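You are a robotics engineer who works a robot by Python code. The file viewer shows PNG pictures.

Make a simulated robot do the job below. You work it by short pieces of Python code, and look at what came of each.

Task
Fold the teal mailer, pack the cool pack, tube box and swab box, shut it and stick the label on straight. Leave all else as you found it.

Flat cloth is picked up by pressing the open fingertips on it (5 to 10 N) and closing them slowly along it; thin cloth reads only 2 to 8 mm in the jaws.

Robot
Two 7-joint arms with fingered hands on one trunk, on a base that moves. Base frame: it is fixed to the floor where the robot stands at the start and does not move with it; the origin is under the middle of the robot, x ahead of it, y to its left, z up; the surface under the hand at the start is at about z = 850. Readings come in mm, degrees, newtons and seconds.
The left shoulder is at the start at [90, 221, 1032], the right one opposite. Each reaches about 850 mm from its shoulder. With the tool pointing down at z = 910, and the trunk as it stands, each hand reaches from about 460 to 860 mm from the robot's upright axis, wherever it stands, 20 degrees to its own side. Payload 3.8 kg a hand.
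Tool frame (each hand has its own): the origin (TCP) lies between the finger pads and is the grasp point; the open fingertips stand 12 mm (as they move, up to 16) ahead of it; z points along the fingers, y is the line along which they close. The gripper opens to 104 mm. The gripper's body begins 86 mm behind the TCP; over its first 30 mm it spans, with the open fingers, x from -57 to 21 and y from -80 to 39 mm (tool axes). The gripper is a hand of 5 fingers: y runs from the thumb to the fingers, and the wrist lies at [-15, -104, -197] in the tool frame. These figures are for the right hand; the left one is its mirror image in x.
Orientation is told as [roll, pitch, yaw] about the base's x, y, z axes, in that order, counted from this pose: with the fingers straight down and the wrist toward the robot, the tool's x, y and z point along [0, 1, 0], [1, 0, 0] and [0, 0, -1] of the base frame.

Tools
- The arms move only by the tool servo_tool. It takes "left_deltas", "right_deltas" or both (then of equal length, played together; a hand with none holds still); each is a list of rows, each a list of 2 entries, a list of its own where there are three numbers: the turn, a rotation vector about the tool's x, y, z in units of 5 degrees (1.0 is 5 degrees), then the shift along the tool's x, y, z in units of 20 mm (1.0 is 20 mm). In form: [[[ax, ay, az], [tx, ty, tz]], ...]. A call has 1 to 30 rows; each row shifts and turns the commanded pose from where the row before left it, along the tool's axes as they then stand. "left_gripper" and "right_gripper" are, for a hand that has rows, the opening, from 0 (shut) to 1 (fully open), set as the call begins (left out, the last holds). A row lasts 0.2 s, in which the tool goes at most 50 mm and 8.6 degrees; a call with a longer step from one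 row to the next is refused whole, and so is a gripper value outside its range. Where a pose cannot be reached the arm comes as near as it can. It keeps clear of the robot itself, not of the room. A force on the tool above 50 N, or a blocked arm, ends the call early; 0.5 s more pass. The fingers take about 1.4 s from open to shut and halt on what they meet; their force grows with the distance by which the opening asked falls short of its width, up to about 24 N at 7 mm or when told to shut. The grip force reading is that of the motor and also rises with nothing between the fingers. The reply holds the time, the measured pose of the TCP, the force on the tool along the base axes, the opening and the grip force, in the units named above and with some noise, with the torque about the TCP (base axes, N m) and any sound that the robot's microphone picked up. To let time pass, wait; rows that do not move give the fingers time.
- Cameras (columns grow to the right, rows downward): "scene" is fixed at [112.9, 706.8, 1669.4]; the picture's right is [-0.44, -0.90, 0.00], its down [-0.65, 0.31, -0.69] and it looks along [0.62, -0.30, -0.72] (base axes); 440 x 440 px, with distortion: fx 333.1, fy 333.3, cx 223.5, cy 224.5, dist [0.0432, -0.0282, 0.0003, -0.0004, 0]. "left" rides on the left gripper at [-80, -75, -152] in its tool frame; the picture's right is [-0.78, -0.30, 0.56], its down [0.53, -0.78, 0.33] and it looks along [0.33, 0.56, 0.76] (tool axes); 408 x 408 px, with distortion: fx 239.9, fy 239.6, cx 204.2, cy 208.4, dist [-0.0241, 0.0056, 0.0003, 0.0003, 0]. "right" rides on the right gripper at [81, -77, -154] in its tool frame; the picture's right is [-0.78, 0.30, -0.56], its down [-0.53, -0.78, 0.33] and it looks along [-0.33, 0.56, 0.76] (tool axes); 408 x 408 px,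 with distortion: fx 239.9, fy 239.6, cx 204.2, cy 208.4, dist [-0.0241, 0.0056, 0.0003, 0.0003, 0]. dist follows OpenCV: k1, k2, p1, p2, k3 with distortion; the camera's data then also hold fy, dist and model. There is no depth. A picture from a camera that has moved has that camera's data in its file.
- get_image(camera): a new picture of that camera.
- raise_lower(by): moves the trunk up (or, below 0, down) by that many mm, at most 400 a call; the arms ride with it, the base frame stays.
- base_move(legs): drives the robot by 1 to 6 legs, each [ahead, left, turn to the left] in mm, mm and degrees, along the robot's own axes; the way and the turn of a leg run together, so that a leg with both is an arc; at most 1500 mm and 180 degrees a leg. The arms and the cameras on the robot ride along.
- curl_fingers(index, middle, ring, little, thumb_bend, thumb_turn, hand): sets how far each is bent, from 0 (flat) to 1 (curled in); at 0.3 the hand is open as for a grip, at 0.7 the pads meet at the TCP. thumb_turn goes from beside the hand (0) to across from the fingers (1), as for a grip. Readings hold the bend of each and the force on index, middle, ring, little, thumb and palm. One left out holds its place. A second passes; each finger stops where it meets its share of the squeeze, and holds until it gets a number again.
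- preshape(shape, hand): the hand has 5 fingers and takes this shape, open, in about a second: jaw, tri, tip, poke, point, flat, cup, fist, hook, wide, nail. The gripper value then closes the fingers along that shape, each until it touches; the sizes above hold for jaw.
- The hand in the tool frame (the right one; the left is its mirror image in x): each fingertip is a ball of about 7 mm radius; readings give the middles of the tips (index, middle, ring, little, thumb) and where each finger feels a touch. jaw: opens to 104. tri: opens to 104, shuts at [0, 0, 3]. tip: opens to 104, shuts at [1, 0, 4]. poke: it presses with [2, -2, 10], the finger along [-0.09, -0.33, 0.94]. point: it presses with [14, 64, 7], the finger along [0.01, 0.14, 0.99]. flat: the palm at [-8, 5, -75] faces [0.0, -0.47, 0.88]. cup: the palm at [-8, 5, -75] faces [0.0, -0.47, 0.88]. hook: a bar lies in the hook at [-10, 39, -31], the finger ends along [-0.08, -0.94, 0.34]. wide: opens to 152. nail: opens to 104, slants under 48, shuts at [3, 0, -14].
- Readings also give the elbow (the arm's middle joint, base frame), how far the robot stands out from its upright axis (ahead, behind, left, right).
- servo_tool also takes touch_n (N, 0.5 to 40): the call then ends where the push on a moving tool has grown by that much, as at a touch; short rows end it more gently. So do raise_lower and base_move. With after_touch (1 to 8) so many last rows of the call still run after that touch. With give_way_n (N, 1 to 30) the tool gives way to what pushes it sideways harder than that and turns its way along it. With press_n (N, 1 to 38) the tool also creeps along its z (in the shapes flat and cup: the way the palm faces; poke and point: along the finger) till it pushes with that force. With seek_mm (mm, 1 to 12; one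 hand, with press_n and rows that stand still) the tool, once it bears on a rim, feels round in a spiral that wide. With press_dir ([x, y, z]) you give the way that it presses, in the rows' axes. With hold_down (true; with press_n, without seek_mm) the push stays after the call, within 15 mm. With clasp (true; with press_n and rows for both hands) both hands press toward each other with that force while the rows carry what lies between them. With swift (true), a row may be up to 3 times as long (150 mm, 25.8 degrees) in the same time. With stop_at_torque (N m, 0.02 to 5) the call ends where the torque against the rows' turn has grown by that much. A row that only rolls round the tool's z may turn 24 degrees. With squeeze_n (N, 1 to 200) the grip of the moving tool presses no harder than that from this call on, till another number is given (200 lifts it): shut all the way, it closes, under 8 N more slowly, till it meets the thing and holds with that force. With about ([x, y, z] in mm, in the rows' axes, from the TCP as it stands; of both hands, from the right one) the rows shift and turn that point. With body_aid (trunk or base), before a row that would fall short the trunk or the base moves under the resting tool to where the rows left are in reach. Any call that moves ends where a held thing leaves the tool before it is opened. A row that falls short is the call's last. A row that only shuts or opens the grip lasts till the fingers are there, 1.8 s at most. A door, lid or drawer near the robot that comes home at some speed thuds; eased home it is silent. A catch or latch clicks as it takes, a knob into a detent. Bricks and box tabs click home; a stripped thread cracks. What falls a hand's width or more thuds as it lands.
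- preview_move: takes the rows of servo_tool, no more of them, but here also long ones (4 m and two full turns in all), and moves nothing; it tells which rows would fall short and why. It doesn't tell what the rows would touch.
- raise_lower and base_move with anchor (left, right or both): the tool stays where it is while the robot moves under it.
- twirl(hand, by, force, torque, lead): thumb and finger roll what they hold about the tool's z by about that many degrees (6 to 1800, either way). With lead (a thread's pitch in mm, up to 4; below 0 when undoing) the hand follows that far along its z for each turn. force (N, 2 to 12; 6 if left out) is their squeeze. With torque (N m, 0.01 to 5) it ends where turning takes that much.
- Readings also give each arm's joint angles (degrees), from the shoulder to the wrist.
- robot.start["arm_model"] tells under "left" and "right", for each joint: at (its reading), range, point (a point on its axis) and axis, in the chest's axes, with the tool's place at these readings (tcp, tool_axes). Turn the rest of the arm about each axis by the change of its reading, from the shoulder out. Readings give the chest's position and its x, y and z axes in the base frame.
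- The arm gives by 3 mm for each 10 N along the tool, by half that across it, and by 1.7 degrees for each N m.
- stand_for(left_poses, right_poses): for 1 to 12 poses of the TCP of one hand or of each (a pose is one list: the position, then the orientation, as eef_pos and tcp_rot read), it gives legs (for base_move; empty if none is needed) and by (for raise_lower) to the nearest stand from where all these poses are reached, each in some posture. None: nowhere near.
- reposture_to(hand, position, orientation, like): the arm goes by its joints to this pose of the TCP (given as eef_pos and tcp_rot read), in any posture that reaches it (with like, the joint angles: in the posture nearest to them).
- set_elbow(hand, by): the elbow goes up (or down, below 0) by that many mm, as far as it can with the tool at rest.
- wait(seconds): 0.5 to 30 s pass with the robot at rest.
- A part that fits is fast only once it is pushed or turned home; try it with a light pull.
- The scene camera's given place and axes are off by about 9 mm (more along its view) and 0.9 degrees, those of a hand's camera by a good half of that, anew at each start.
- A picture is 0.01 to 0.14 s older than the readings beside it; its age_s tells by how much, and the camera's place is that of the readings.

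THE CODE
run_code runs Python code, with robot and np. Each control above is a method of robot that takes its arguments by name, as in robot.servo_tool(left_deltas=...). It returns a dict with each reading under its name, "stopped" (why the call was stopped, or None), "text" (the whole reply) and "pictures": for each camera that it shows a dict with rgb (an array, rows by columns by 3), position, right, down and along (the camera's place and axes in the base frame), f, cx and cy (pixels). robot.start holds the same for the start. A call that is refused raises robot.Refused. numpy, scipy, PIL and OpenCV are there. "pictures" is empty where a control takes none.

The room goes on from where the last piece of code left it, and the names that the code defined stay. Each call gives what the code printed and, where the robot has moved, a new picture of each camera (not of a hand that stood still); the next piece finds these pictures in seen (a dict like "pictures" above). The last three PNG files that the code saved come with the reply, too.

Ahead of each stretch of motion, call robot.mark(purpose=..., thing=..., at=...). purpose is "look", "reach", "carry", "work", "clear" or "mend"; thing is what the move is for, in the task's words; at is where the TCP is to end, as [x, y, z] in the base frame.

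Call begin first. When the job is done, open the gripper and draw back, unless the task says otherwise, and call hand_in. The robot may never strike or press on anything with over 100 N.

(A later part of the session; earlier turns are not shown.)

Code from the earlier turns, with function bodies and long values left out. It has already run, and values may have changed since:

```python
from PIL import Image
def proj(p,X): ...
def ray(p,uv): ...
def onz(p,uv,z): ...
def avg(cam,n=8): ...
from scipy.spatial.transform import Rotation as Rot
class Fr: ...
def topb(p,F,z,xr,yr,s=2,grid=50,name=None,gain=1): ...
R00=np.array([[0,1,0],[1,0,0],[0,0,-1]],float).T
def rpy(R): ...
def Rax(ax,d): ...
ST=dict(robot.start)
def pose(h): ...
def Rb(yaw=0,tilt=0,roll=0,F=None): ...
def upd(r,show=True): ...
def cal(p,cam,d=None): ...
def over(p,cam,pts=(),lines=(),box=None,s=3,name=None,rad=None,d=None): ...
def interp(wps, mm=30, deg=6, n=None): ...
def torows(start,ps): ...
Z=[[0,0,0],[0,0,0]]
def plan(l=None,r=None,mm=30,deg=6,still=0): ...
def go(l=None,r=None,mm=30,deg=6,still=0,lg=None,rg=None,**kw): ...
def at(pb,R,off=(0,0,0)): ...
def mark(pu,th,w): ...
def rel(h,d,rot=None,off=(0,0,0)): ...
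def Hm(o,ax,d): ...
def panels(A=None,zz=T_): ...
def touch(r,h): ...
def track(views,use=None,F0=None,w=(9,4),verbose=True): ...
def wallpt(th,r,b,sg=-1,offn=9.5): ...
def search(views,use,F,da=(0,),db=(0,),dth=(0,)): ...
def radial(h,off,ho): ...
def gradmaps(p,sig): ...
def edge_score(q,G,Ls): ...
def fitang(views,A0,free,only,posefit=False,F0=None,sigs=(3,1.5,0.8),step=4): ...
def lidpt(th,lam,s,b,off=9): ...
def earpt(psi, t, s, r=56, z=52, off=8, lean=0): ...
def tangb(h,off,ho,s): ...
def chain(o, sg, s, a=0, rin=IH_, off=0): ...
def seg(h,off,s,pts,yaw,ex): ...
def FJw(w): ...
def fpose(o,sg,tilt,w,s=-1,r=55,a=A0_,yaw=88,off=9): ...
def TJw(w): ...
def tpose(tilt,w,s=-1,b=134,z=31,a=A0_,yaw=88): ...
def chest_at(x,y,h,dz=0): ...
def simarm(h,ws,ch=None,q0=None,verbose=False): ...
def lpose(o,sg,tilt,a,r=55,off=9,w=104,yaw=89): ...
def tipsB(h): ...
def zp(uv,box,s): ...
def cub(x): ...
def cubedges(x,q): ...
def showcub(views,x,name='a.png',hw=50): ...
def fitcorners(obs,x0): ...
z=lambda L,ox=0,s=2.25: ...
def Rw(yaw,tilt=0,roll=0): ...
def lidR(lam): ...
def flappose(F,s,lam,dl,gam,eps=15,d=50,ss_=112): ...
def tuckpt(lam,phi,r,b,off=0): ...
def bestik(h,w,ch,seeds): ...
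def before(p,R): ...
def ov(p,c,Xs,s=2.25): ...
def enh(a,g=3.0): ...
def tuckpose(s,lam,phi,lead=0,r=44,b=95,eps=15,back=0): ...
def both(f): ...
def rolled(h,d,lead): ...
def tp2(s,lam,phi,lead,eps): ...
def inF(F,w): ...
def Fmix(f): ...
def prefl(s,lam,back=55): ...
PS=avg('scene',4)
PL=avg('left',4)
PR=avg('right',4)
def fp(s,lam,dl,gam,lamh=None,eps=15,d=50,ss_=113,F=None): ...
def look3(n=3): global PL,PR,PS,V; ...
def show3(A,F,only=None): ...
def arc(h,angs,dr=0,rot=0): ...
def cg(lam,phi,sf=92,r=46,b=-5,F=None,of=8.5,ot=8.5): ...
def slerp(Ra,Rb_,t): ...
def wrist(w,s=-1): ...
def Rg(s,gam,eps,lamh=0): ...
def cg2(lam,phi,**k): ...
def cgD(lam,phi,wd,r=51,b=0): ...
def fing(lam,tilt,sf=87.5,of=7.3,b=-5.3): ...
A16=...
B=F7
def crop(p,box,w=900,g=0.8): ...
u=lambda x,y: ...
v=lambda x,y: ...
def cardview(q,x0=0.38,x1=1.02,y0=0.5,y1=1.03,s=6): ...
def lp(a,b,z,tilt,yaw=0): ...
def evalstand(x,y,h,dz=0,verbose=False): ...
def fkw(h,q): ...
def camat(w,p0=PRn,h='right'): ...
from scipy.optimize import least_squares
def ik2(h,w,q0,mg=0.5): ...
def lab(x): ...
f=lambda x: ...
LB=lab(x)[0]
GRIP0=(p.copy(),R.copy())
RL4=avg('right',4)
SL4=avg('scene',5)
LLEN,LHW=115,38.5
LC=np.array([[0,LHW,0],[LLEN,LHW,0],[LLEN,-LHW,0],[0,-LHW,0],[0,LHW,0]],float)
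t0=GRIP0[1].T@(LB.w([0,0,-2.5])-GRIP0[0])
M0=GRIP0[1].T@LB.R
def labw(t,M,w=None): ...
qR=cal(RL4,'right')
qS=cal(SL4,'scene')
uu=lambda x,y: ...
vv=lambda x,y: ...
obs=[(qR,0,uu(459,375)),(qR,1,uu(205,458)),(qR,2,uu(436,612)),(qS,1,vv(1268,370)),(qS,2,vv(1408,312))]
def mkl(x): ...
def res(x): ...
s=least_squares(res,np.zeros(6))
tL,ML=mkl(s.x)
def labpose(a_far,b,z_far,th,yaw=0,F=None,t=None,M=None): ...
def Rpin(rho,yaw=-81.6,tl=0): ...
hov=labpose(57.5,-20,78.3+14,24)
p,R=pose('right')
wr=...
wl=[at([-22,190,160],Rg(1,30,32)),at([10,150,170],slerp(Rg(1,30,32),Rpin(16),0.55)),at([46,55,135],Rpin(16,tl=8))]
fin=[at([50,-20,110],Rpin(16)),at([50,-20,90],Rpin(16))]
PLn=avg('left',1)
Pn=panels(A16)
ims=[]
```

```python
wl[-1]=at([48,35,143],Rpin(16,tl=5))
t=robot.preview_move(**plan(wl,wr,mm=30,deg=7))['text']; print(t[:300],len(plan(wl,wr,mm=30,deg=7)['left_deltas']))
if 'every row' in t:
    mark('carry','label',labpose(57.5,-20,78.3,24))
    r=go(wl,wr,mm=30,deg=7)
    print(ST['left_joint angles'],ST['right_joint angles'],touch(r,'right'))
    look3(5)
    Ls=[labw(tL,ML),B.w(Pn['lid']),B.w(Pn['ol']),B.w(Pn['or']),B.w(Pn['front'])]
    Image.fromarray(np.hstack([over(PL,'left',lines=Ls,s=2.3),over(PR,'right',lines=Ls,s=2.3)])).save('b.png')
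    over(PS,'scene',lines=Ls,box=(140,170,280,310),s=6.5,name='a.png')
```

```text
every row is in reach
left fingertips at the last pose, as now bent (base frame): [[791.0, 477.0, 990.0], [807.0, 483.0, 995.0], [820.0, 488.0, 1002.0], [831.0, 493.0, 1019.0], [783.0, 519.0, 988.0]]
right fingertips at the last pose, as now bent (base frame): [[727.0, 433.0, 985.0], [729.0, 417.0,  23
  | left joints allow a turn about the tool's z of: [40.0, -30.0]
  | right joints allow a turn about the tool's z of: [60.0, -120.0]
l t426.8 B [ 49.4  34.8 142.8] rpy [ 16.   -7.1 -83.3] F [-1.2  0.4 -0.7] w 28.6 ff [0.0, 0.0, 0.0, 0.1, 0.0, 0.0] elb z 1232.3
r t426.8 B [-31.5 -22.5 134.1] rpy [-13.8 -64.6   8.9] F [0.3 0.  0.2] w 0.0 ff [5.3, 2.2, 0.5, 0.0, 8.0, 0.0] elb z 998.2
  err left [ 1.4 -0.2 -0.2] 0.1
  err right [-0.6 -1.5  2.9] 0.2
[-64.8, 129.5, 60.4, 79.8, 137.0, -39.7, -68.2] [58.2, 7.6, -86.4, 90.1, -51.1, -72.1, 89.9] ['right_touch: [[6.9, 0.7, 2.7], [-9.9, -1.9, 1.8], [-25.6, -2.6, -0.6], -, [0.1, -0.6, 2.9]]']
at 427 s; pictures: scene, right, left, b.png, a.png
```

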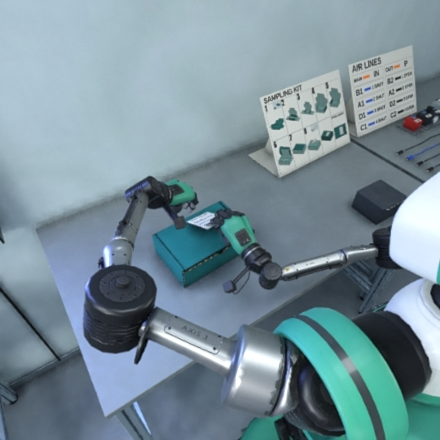

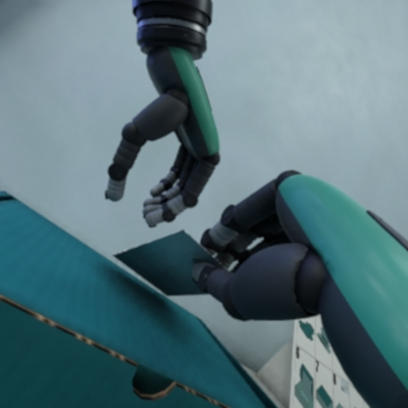

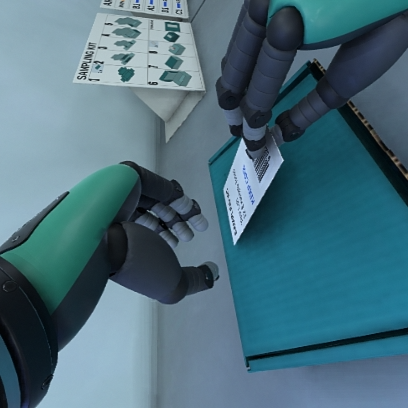

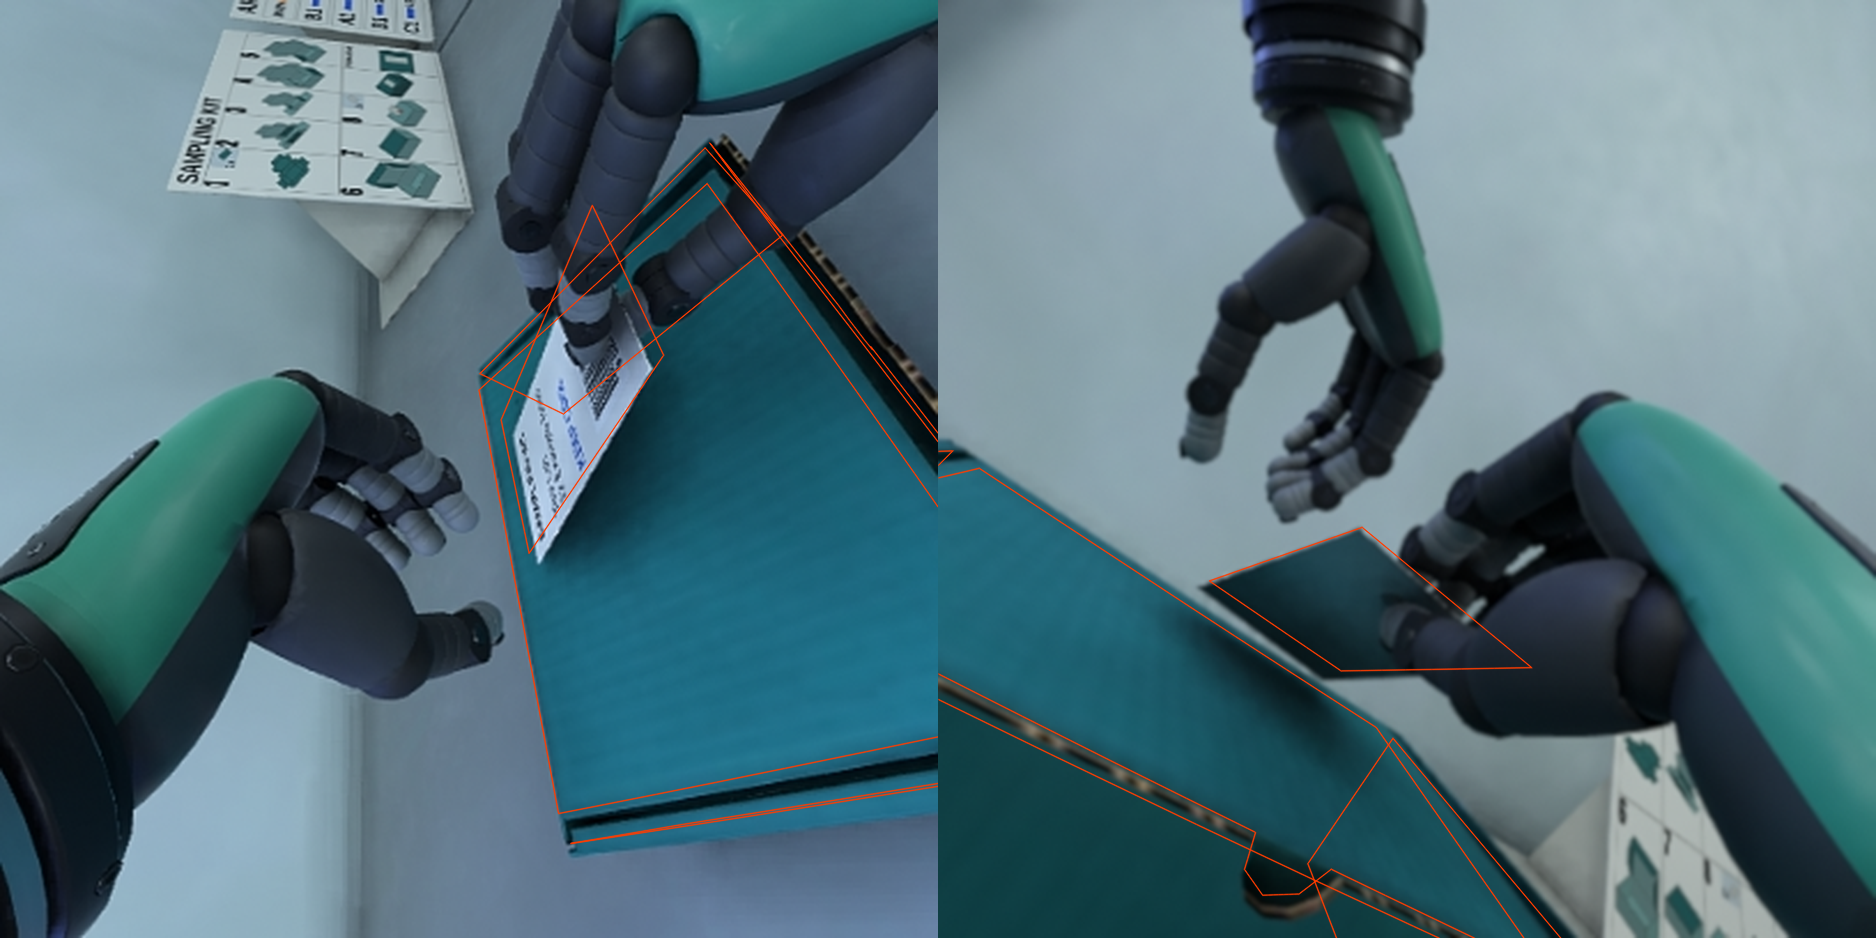

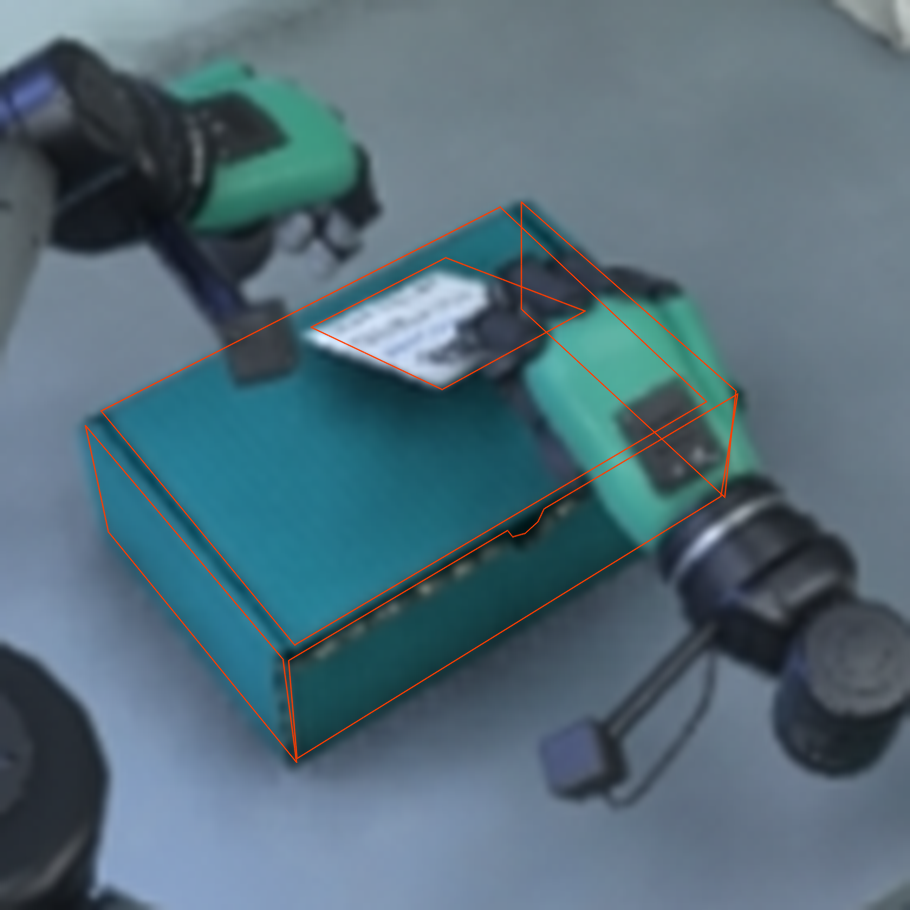

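```python
from scipy.ndimage import map_coordinates, gaussian_filter
def edgepts(p,q,P0,P1,t0=0.08,t1=0.92,n=16,w=4,ch=None,sign=0,sg=0.6):
    img=p['rgb'].astype(float); img=np.stack([gaussian_filter(img[...,c],sg) for c in range(3)],-1)
    out=[]
    for t_ in np.linspace(t0,t1,n):
        X=P0+(P1-P0)*t_; u0=proj(q,X); d=proj(q,X+(P1-P0)*0.01)-u0; d/=np.linalg.norm(d); nn=np.array([-d[1],d[0]])
        if not(4<u0[0]<img.shape[1]-5 and 4<u0[1]<img.shape[0]-5): continue
        ss=np.arange(-w,w+.01,0.125); U=u0+ss[:,None]*nn
        pr=np.stack([np.mean([map_coordinates(img[...,c],[U[:,1]+k_*d[1],U[:,0]+k_*d[0]],order=3) for k_ in(-1,0,1)],0) for c in range(3)],-1)
        g=np.gradient(pr,axis=0); g=np.linalg.norm(g,axis=1) if ch is None else (g@np.array(ch,float))*(sign or 1)
        if ch is not None and sign==0: g=np.abs(g)
        i=g.argmax()
        if 1<i<len(ss)-2: out.append(U[i])
    return np.array(out)
def linedist(q,P0,P1,U):
    nrm=np.cross(P0-q['position'],P1-q['position']); nrm/=np.linalg.norm(nrm)
    return np.array([ray(q,u_)@nrm/np.linalg.norm(ray(q,u_)) for u_ in U])*q['f']
qS,qL,qR=cal(PS,'scene'),cal(PL,'left'),cal(PR,'right')
ul=lambda x,y:np.array([(x+.5)/2.3-.5,(y+.5)/2.3-.5]); ur=lambda x,y:ul(x-938,y); us=lambda x,y:np.array([140+(x+.5)/6.5-.5,170+(y+.5)/6.5-.5])
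obs=[(qL,0,ul(654,370)),(qL,1,ul(539,563)),(qL,2,ul(513,434)),(qR,0,ur(1361,527)),(qR,1,ur(1198,587)),(qR,2,ur(1327,678)),(qS,1,us(300,335)),(qS,2,us(438,268)),(qS,0,us(438,390))]
t0,M0=tL,ML
def res(x):
    t,M=mkl(x); W=labw(t,M); return np.concatenate([proj(q,W[i])-u_ for q,i,u_ in obs])
s=least_squares(res,np.zeros(6)); x1=s.x; print(np.round(x1,1),np.round(res(x1),1))
W=labw(*mkl(x1))
E=[(PL,qL,0,1,.05,.95,3),(PL,qL,1,2,.08,.92,3),(PL,qL,2,3,.05,.45,3),(PL,qL,0,3,.04,.3,2.5),(PR,qR,0,1,.08,.92,3),(PR,qR,1,2,.08,.92,2.5),(PR,qR,2,3,.08,.45,3),(PR,qR,0,3,.04,.25,2.5),(PS,qS,0,1,.1,.9,2),(PS,qS,1,2,.15,.9,2)]
EP=[(q,i,j,edgepts(p_,q,W[i],W[j],a_,b_,12,w_)) for p_,q,i,j,a_,b_,w_ in E]
def res2(x):
    t,M=mkl(x[:6]); C=np.array([[0,x[7],0],[x[6],x[7],0],[x[6],-x[7],0],[0,-x[7],0]]); p,R=pose('right'); W=(C@M.T+t)@R.T+p
    return np.r_[np.concatenate([linedist(q,W[i],W[j],U) for q,i,j,U in EP if len(U)]),(x[6]-115)/1.5,(x[7]-38.5)/1.0]
s=least_squares(res2,np.r_[x1,115,38.5],loss='soft_l1',f_scale=0.5); print(np.round(s.x,2),np.round(np.std(res2(s.x)),2))
tL2,ML2=mkl(s.x[:6]); LLEN,LHW=s.x[6:]; LC=np.array([[0,LHW,0],[LLEN,LHW,0],[LLEN,-LHW,0],[0,-LHW,0],[0,LHW,0]],float)
W=labw(tL2,ML2); print(np.round([B.l(c) for c in W[:4]],1))
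for q,i,j,U in EP: print(i,j,len(U),np.round(linedist(q,W[i],W[j],U),1))
Image.fromarray(np.hstack([over(PL,'left',lines=[W],box=(190,110,330,260),s=6),over(PR,'right',lines=[W],box=(100,190,250,340),s=6)])).save('b.png')
```

```text
[0.5 0.3 4.5 2.8 1.5 1. ] [-0.3 -2.5 -0.9 -0.4 -1.3 -1.4 -2.3 -0.3 -1.5 -0.2 -1.   0.7  0.7  0.2
  0.   0.2 -0.3 -0.8]
[  0.53   0.12   5.19   3.21   2.09   1.49 114.07  37.67] 0.47
[[-44.   16.1 141.6]
 [ 57.3  20.2  89.3]
 [ 58.5 -55.1  85.9]
 [-42.8 -59.1 138.2]]
0 1 12 [-1.3 -1.3 -1.4 -1.2 -1.1 -1.  -1.  -1.1 -1.  -1.  -0.9 -0.7]
1 2 12 [-0.3 -0.3 -0.4 -0.4 -0.4 -0.2 -0.1 -0.1 -0.2 -0.2 -0.3 -0. ]
2 3 12 [0.2 0.3 0.4 0.4 0.4 0.3 0.3 0.4 0.5 0.5 0.3 0.4]
0 3 10 [-0.6 -0.4 -0.3 -0.3 -0.3 -0.4 -0.4 -0.4 -0.2 -0.1]
0 1 12 [-0.8 -0.6 -0.7 -0.7 -0.7 -0.4 -0.7 -0.4 -0.6 -0.7 -0.8 -0.6]
1 2 12 [-0.8 -0.8 -0.8 -0.8 -0.7 -0.8 -0.7 -0.7 -0.7 -0.8 -0.7 -0.8]
2 3 12 [-0.  -0.   0.1  0.1  0.1  0.2  0.2  0.2  0.2  0.3  0.3  0.3]
0 3 12 [ 0.   0.1 -0.2 -0.6 -0.5 -0.4 -0.3 -0.3 -0.3  0.  -2.1 -1.9]
0 1 12 [-0.4 -0.3 -0.3 -0.1 -0.2 -0.2 -0.2 -0.3 -0.2 -0.3 -0.3 -0.3]
1 2 12 [-0.4 -0.5 -0.5 -0.5 -0.5 -0.4 -0.3 -0.2 -0.3 -0.3 -0.5 -0.3]
at 427 s; pictures: b.png
```

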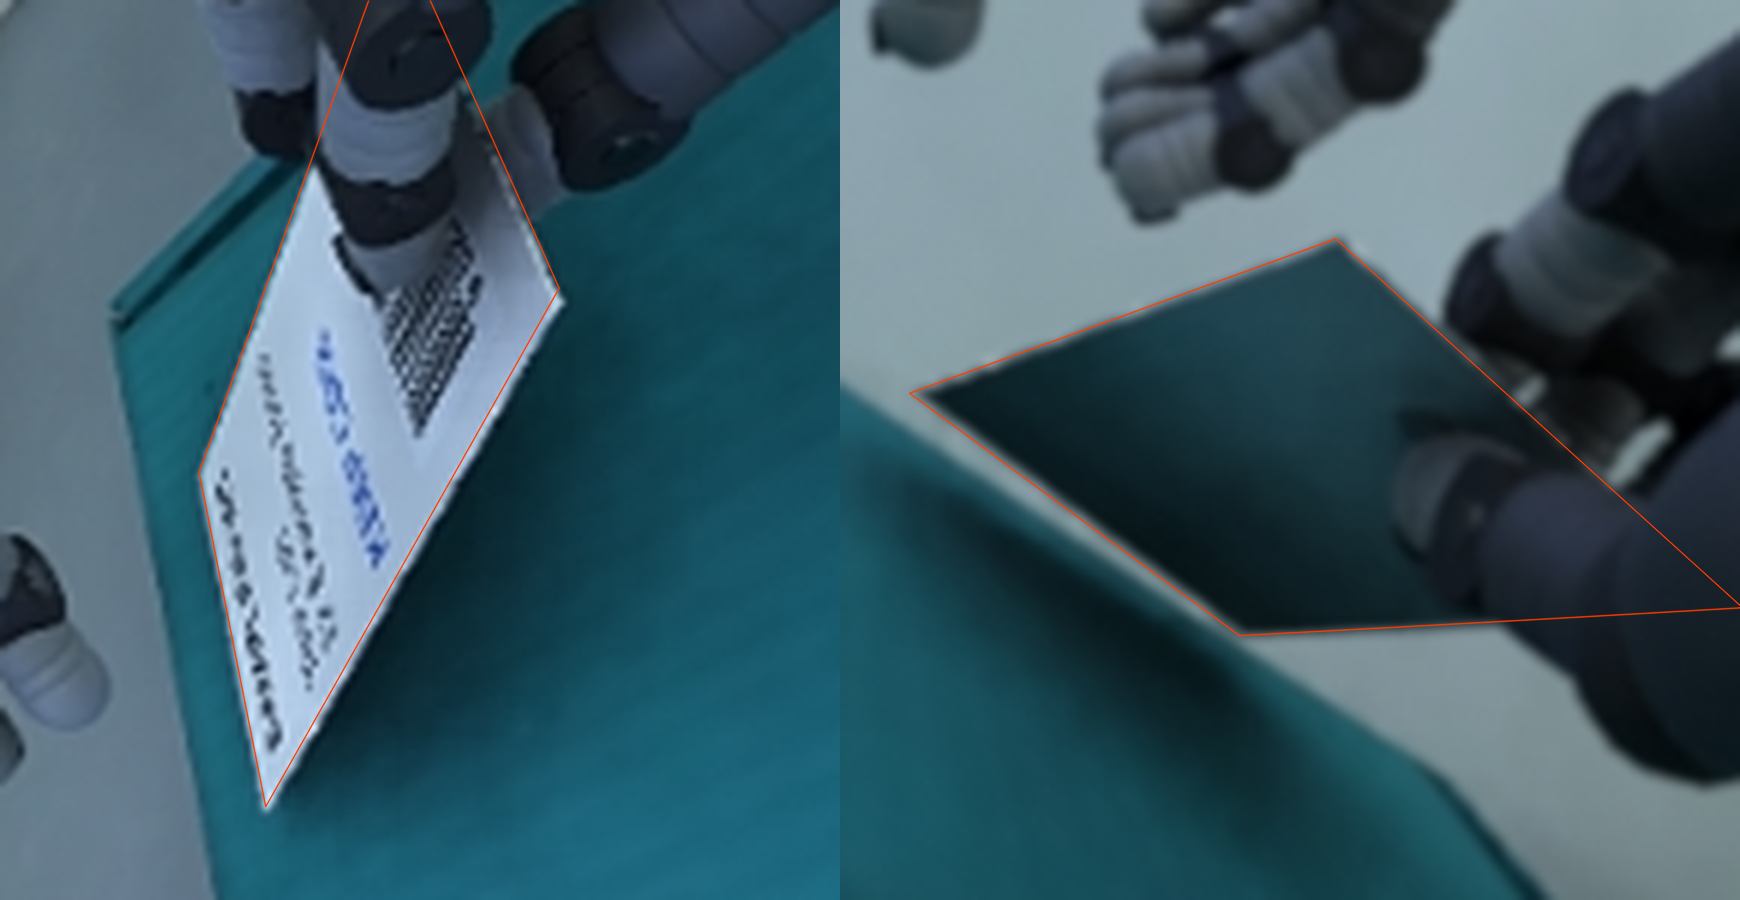

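```python
def boxlines(x):
    F=Fr(*B.w([x[0],x[1],0])[:2],B.th+x[2],850); zb,zf,hw,ab,af=x[3:8]
    L={'back':([ab,hw,zb],[ab,-hw,zb]),'lidl':([af,hw,zf],[ab,hw,zb]),'lidf':([af,hw,zf],[af,-hw,zf]),'lidr':([af,-hw,zf],[ab,-hw,zb]),
       'botf':([-x[8],125,0],[-x[8],-125,0]),'botl':([-80,x[9],0],[80,x[9],0]),'topl':([-80,x[9],x[10]],[80,x[9],x[10]]),'topr':([-80,-x[9],x[10]],[80,-x[9],x[10]])}
    return F,{k_:F.w(np.array(v_,float)) for k_,v_ in L.items()}
xb0=np.array([0,1,0,79.5,73.5,116,86,-76,83,127.5,80.])
F_,L_=boxlines(xb0)
EB=[(PL,qL,'back',.05,.95,3),(PR,qR,'back',.05,.95,4),(PS,qS,'back',.03,.33,2),(PS,qS,'back',.6,.97,2),(PL,qL,'lidl',.45,.95,2.5),(PS,qS,'lidl',.1,.9,1.2),(PS,qS,'lidf',.05,.55,1.2),(PS,qS,'botf',.05,.75,2),(PS,qS,'botl',.1,.9,2),(PL,qL,'topr',.05,.3,3),(PL,qL,'lidf',.35,.6,3)]
EPB=[(q,k_,edgepts(p_,q,*L_[k_],a_,b_,16,w_)) for p_,q,k_,a_,b_,w_ in EB]
sig=np.array([5,5,5,2,3,1.5,1.5,1.5,1,1.5,2])
def resb(x):
    F,L=boxlines(x); return np.r_[np.concatenate([linedist(q,*L[k_],U) for q,k_,U in EPB if len(U)]),(x-xb0)/sig]
s=least_squares(resb,xb0,loss='soft_l1',f_scale=0.4); xb=s.x; print(np.round(xb,2))
FB,L_=boxlines(xb)
for q,k_,U in EPB: print(k_,len(U),np.round(linedist(q,*L_[k_],U),1))
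print(np.round([FB.l(c) for c in W[:4]],1))
Image.fromarray(np.hstack([over(PL,'left',lines=[W]+list(L_.values()),box=(180,40,408,400),s=2.8),over(PS,'scene',lines=[W]+list(L_.values()),box=(145,180,265,300),s=8.4)])).save('a.png')
```

```text
[ -2.36   1.33  -0.39  80.74  74.21 115.84  83.33 -76.02  82.76 127.16
  79.14]
back 16 [ 0.2  0.1  0.2  0.3  0.1  0.3 -0.   0.2 -0.  -0.   0.2 -0.  -0.1  0.1
  0.   0. ]
back 14 [ 0.3  0.1  0.1  0.2  0.1  0.1  0.   0.   0.  -2.8 -2.3 -0.1 -0.3 -0.3]
back 16 [-0.1 -0.2 -0.2 -0.1 -0.1 -0.1 -0.1 -0.1 -0.1 -0.1 -0.1 -0.1 -0.1 -0.3
 -1.  -0.8]
back 16 [ 0.   0.   0.1  0.1  0.1  0.1 -0.  -0.2 -0.  -0.  -0.  -0.1 -0.1 -0.1
  0.1  0. ]
lidl 16 [ 0.1 -0.1 -0.1  0.   0.1  0.1 -0.1 -0.1 -0.1  0.1  0.  -0.1 -0.1 -0.2
 -0.2 -0.1]
lidl 7 [0.7 0.5 0.6 0.6 0.6 0.6 0.5]
lidf 16 [-0.1  0.  -0.1  0.  -0.1 -0.  -0.  -0.2 -0.1 -0.1  0.   0.  -0.1  0.2
  0.4  0.2]
botf 16 [-0.2 -0.2 -0.2  0.  -0.2 -0.1 -0.   0.1  0.2 -0.1  0.  -0.  -0.  -0.1
  0.1  0. ]
botl 16 [-0.2 -0.4  0.2  0.2 -0.1  0.  -0.1 -0.1 -0.  -0.  -0.1  0.4  0.2  0.
 -0.   0.1]
topr 12 [-0.2 -0.2 -0.2 -0.2  2.3  1.6  1.   0.  -0.8  1.1 -1.1 -1.3]
lidf 0 []
[[-41.8  14.5 141.6]
 [ 59.5  19.3  89.3]
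 [ 61.3 -56.   85.9]
 [-40.  -60.7 138.2]]
Traceback (most recent call last):
  File "code189", line 17, in <module>
    Image.fromarray(np.hstack([over(PL,'left',lines=[W]+list(L_.values()),box=(180,40,408,400),s=2.8),over(PS,'scene',lines=[W]+list(L_.values()),box=(145,180,265,300),s=8.4)])).save('a.png')
                    ~~~~~~~~~^^^^^^^^^^^^^^^^^^^^^^^^^^^^^^^^^^^^^^^^^^^^^^^^^^^^^^^^^^^^^^^^^^^^^^^^^^^^^^^^^^^^^^^^^^^^^^^^^^^^^^^^^^^^^^^^^^^^^^^^^^^^^^^^^^^^^^^^^^^^^^^^^^^
ValueError: all the input array dimensions except for the concatenation axis must match exactly, but along dimension 0, the array at index 0 has size 1007 and the array at index 1 has size 1008
at 427 s; pictures: none, as the robot has not moved
```

```python
B=FB; tL,ML=tL2,ML2
ft=np.array(ST['left_fingertips']); PO=(ft[0]+ft[4])/2; dv=ft[0]-ft[4]; yawp=-90+np.degrees(np.arctan2(-dv[0],dv[1])); print(PO,dv,yawp)
RP=Rpin(16,yaw=yawp); print(np.round(B.R.T@RP@dv,1))
wr=[labpose(57.3,-20,84.5,26.5),labpose(57.3,-20,78.2,26)]
wl=[at([50.5,0,122],RP,PO),at([50.5,-20,102],RP,PO)]
b2=interp([pose('right'),wr[0]],n=3)+interp(wr,n=3); b1=interp([pose('left')]+wl,n=6)
rows=dict(left_deltas=torows(pose('left'),b1),right_deltas=torows(pose('right'),b2))
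t=robot.preview_move(**rows)['text']; print(t[:100])
if 'every row' in t:
    mark('carry','label',wr[-1])
    r=upd(robot.servo_tool(**rows)); print(np.round(B.l(wr[-1][0]),1),np.round(rpy(B.R.T@wr[-1][1]),1)); tipsB('left')
    look3(5)
    W=labw(tL,ML); print(np.round([B.l(c) for c in W[:4]],1))
    Image.fromarray(np.hstack([over(PL,'left',lines=[W]+list(L_.values()),s=2.3),over(PR,'right',lines=[W]+list(L_.values()),s=2.3)])).save('b.png')
```

```text
[-2.55 -1.15  3.35] [-6.3 42.7  0.5] -81.6070748126075
[  0.1 -43.2  -0.5]
every row is in reach
left fingertips at the last pose, as now bent (base frame): [[804.0, 424.0, 95
  | left joints allow a turn about the tool's z of: [10.0, -20.0]
  | right joints allow a turn about the tool's z of: [60.0, -130.0]
l t428.7 B [ 50.7 -21.5 106.7] rpy [ 15.7  -2.2 -82.1] F [0.3 0.9 0. ] w 28.6 ff [0.0, 0.0, 0.1, 0.0, 0.0, 0.0] elb z 1239.0
r t428.7 B [-33.1 -22.4 121.8] rpy [-20.7 -65.6  14.2] F [-0.1 -1.3 -0.3] w 0.0 ff [5.3, 2.2, 0.5, 0.0, 8.0, 0.0] elb z 999.8
[-33.2 -21.4 122.7] [-20.4 -65.4  13.9]
[[49.1, -42.3, 102.5], [64.7, -39.9, 107.0], [79.5, -38.9, 113.2], [91.6, -36.7, 130.7], [49.0, 0.9, 103.0]] [0.6, 0.6, 0.6, 0.6, 0.59, 1.0]
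[[-45.2  16.7 127.2]
 [ 57.5  16.7  77.6]
 [ 57.6 -58.7  77.7]
 [-45.2 -58.6 127.3]]
at 429 s; pictures: scene, right, left, b.png
```

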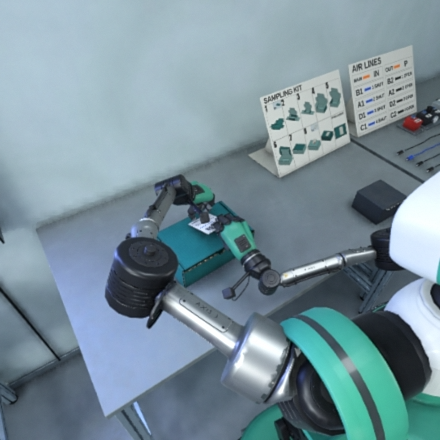

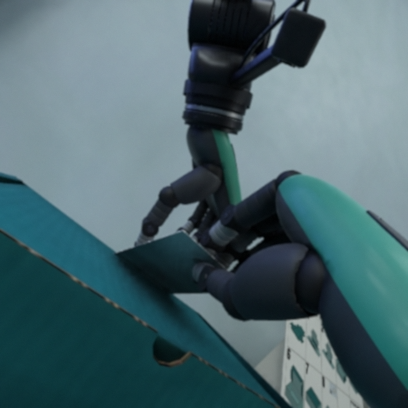

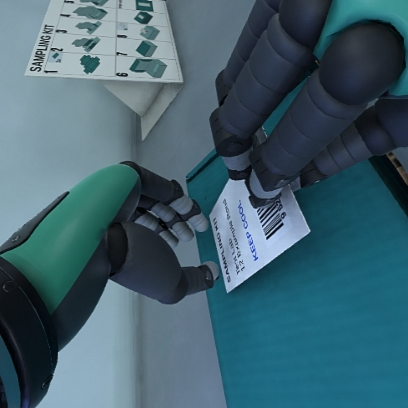

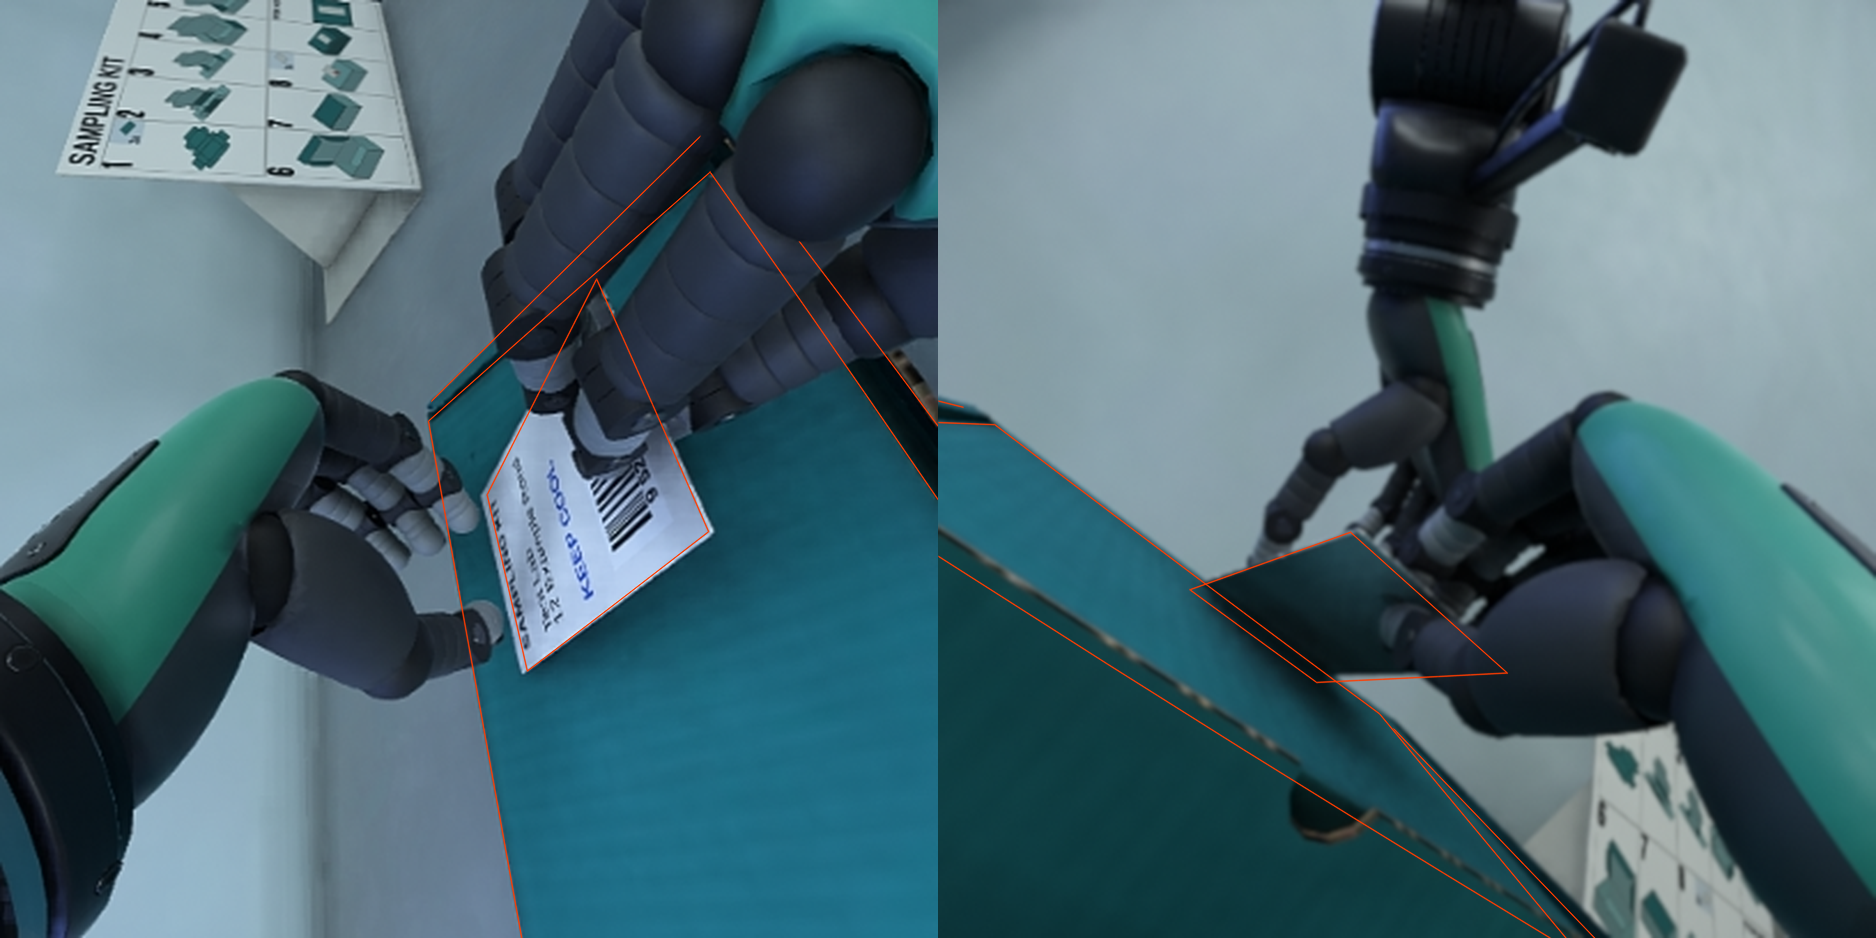

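```python
qL=cal(PL,'left')
W2=W.copy(); W2[1:3,2]=850+80
U=edgepts(PL,qL,W2[1],W2[2],.08,.92,16,3,ch=[1,0,0]); Pe=np.array([B.l(onz(qL,u_,850+80)) for u_ in U]); cf=np.polyfit(Pe[:,1],Pe[:,0],1); print('far edge',np.round(np.degrees(-np.arctan(cf[0])),2),np.round(np.polyval(cf,-20),1),np.round(Pe[:,0],1))
U=edgepts(PL,qL,*L_['back'],.05,.95,30,3); Pe=np.array([B.l(onz(qL,u_,850+80.7)) for u_ in U]); ok=np.abs(Pe[:,0]-np.median(Pe[:,0]))<0.8; cf=np.polyfit(Pe[ok,1],Pe[ok,0],1); print('back edge',np.round(np.degrees(-np.arctan(cf[0])),2),np.round(np.polyval(cf,-20),1),np.round(Pe[:,0],1))
topb(qL,B,80,(-20,100),(-130,130),s=5,grid=20,name='a.png');
```

```text
far edge 0.58 58.6 [58.4 58.3 58.3 58.3 58.5 58.5 58.5 58.5 58.5 58.5 58.7 58.7 58.7 58.7
 58.9 59.1]
back edge 0.06 83.4 [83.4 83.4 83.4 83.5 83.2 83.4 83.4 83.4 83.4 83.4 83.2 83.4 81.3 85.2
 83.4 83.7 83.6 83.4 83.2 87.8 87.8 81.1 78.8 83.6 83.6]
at 429 s; pictures: a.png
```

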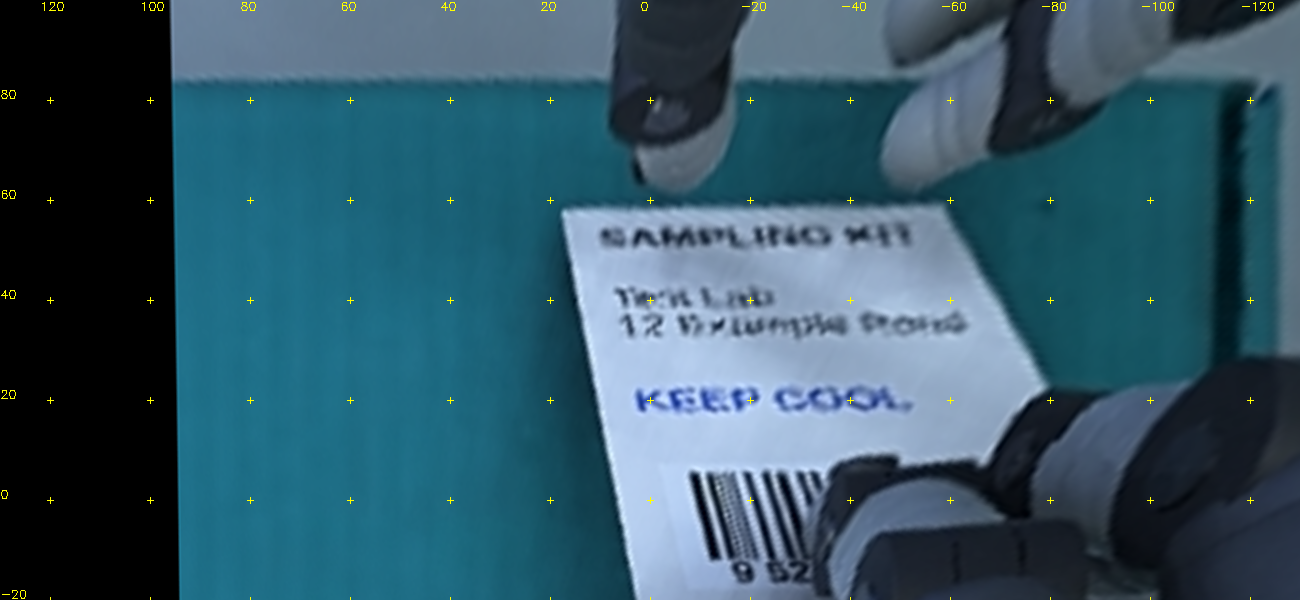

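```python
p,R=pose('left'); dn=[float(v) for v in R.T@[0,0,-1]]
w=rel('left',[1.5,0.5,-6])
rows=torows(pose('left'),interp([pose('left'),w],n=2))+[Z]*5
mark('work','label',rel('left',[1.5,0.5,-12]))
r=upd(robot.servo_tool(left_deltas=rows,press_n=3.5,press_dir=dn,hold_down=True))
tipsB('left'); print(touch(r,'left'),touch(r,'right'))
look3(3)
Image.fromarray(np.hstack([over(PL,'left',lines=[W]+list(L_.values()),s=2.3),over(PR,'right',lines=[W]+list(L_.values()),s=2.3)])).save('b.png')
```

```text
| left_mean force: [0.69, -0.06, 2.81]
  | left_still pressing with: 3.5
  | right_mean force: [-0.05, 0.13, -0.19]
  | left joints allow a turn about the tool's z of: [10.0, -20.0]
l t430.6 B [ 52.4 -20.1  96.6] rpy [ 15.9  -2.4 -82. ] F [1.9 0.6 3.6] w 24.0 ff [1.7, 0.0, 0.0, 0.1, 2.1, 0.1] elb z 1232.9
r t430.6 B [-33.5 -22.3 121.5] rpy [-20.6 -65.5  14.2] F [0.3 0.5 0. ] w 0.0 ff [5.3, 2.1, 0.6, 0.0, 8.1, 0.1] elb z 999.8
[[50.7, -42.1, 90.8], [66.5, -38.5, 97.0], [81.3, -37.5, 103.3], [93.2, -35.2, 120.8], [51.4, -0.1, 93.3]] [0.59, 0.6, 0.6, 0.6, 0.61, 1.0]
['left_touch: [[-8.5, 22.2, 13.2], -, -, -, [-3.3, -24.7, 13.4]]'] ['right_touch: [[7.3, 0.4, 3.8], [-11.2, -2.0, 2.0], [-25.9, -3.6, -0.1], -, [0.3, -1.0, 2.8]]']
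at 431 s; pictures: scene, left, b.png
```

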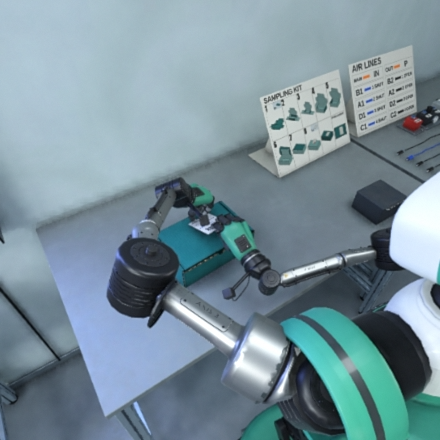

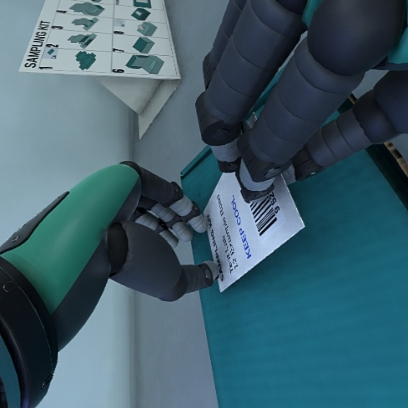

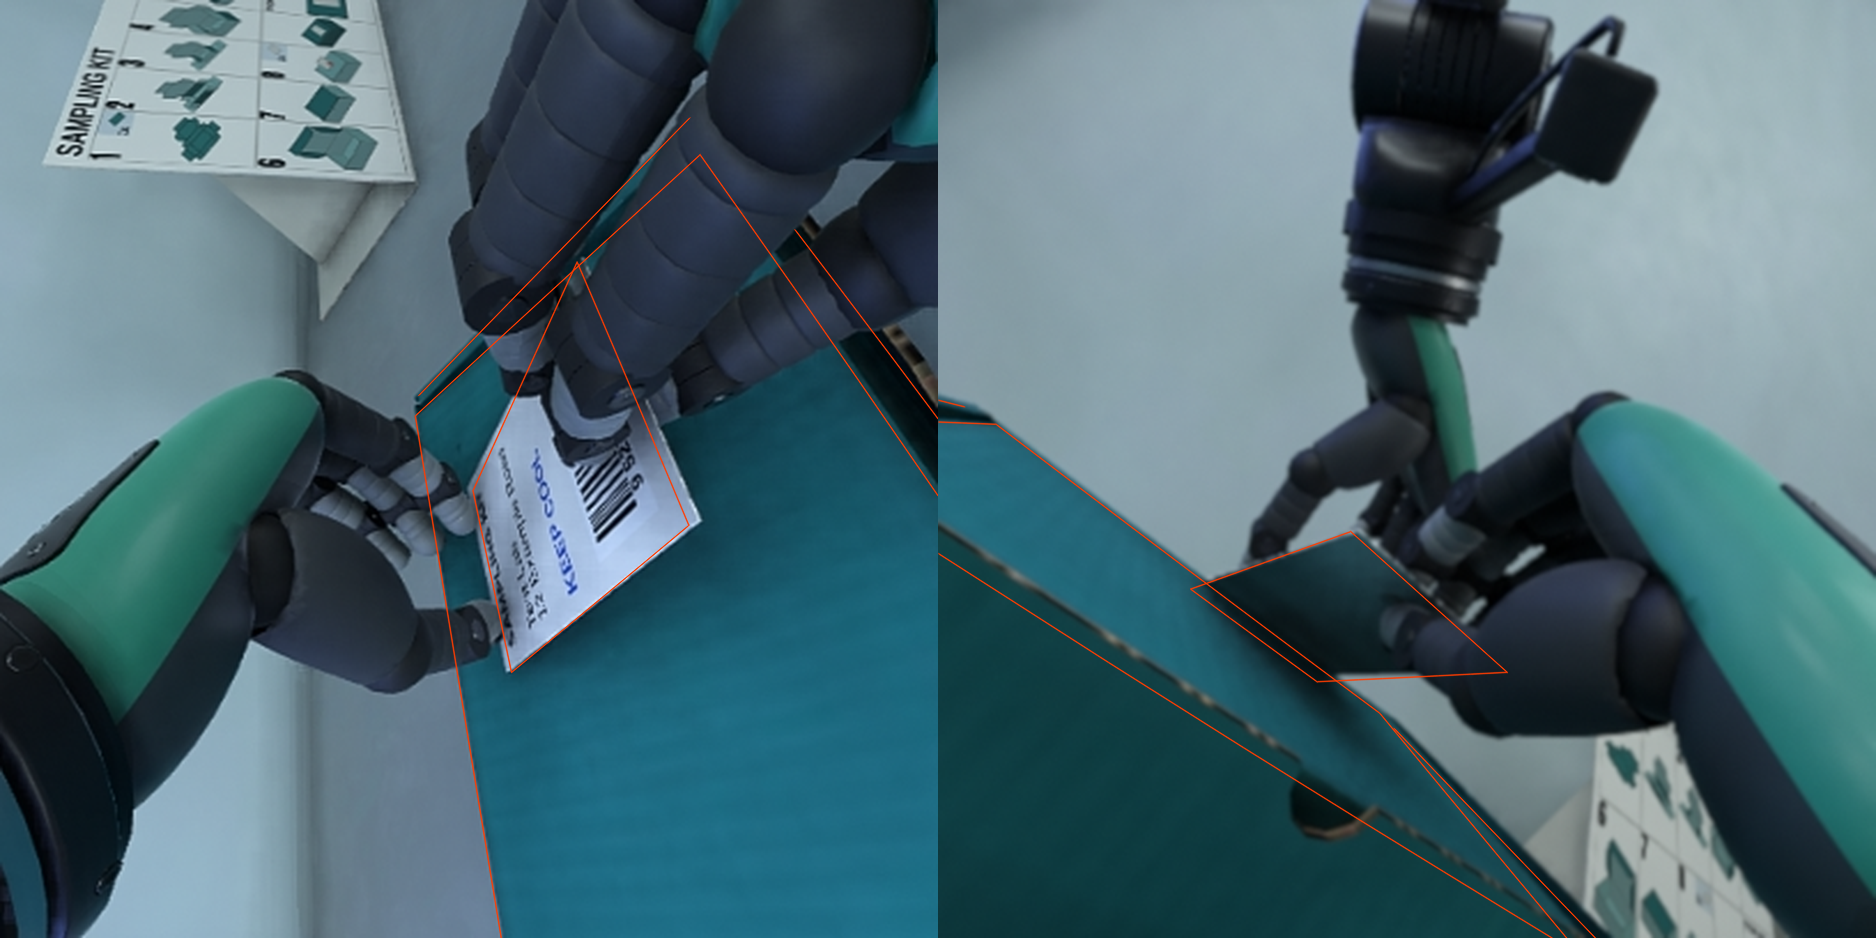

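```python
p,R=pose('right'); print(np.round(B.R.T@R,2))
Rq=lambda d:B.R@Rax('y',d)@B.R.T@R
wr=[(B.w([-37,-22,115]),Rq(5)),(B.w([-42,-22,107]),Rq(11)),(B.w([-53,-22,105]),Rq(13)),(B.w([-68,-22,108]),Rq(13))]
wr2=[(B.w([-105,-35,122]),Rq(14)),(B.w([-130,-70,150]),Rb(2,46))]
b2=interp([pose('right')]+wr,mm=5,deg=3.2)+interp(wr[-1:]+wr2,mm=20,deg=5)
rows=[Z]+torows(pose('right'),b2)
t=robot.preview_move(right_deltas=rows)['text']; print(len(rows),t[:200])
if 'every row' in t:
    mark('clear','label',wr2[-1])
    r=upd(robot.servo_tool(right_deltas=rows,right_gripper=0.14))
    tipsB('left'); print(touch(r,'left'),touch(r,'right'))
    look3(3)
    TGT=B.w(np.array([[-56.6,17.7,75.3],[57.3,17.7,80],[57.3,-57.7,80],[-56.6,-57.7,75.3],[-56.6,17.7,75.3]]))
    Image.fromarray(np.hstack([over(PL,'left',lines=[TGT]+list(L_.values()),s=2.3),over(PR,'right',lines=[TGT]+list(L_.values()),s=2.3)])).save('b.png')
    over(PS,'scene',lines=[TGT],box=(145,180,265,300),s=7,name='a.png')
```

```text
[[ 0.08  0.4   0.91]
 [ 0.99  0.1  -0.13]
 [-0.15  0.91 -0.39]]
15 every row is in reach
right fingertips at the last pose, as now bent (base frame): [[637.0, 368.0, 1001.0], [639.0, 351.0, 1001.0], [641.0, 335.0, 1001.0], [636.0, 317.0, 1010.0], [630.0, 360.0, 993.0
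  | left_still pressing with: 3.5
  | right joints allow a turn about the tool's z of: [80.0, -100.0]
l t434.9 B [ 53.  -22.2  91.4] rpy [ 15.6  -2.2 -82.1] F [-0.7  0.1  2.3] w 25.7 ff [2.7, 0.0, 0.0, 0.0, 0.6, 0.1] elb z 1236.4
r t434.9 B [-131.2  -70.4  149.8] rpy [  0.2 -45.8   2.1] F [ 0.7 -0.2  0. ] w 14.5 ff [0.0, 0.1, 0.0, 0.1, 0.1, 0.0] elb z 999.5
[[50.7, -40.2, 87.7], [66.7, -39.6, 91.9], [81.9, -39.6, 97.9], [93.9, -37.4, 115.3], [50.8, -7.7, 88.5]] [0.63, 0.62, 0.6, 0.6, 0.62, 1.0]
['left_touch: [[-8.6, 16.4, 10.2], -, -, -, [-3.5, -17.6, 11.4]]'] []
at 435 s; pictures: scene, right, left, b.png, a.png
```

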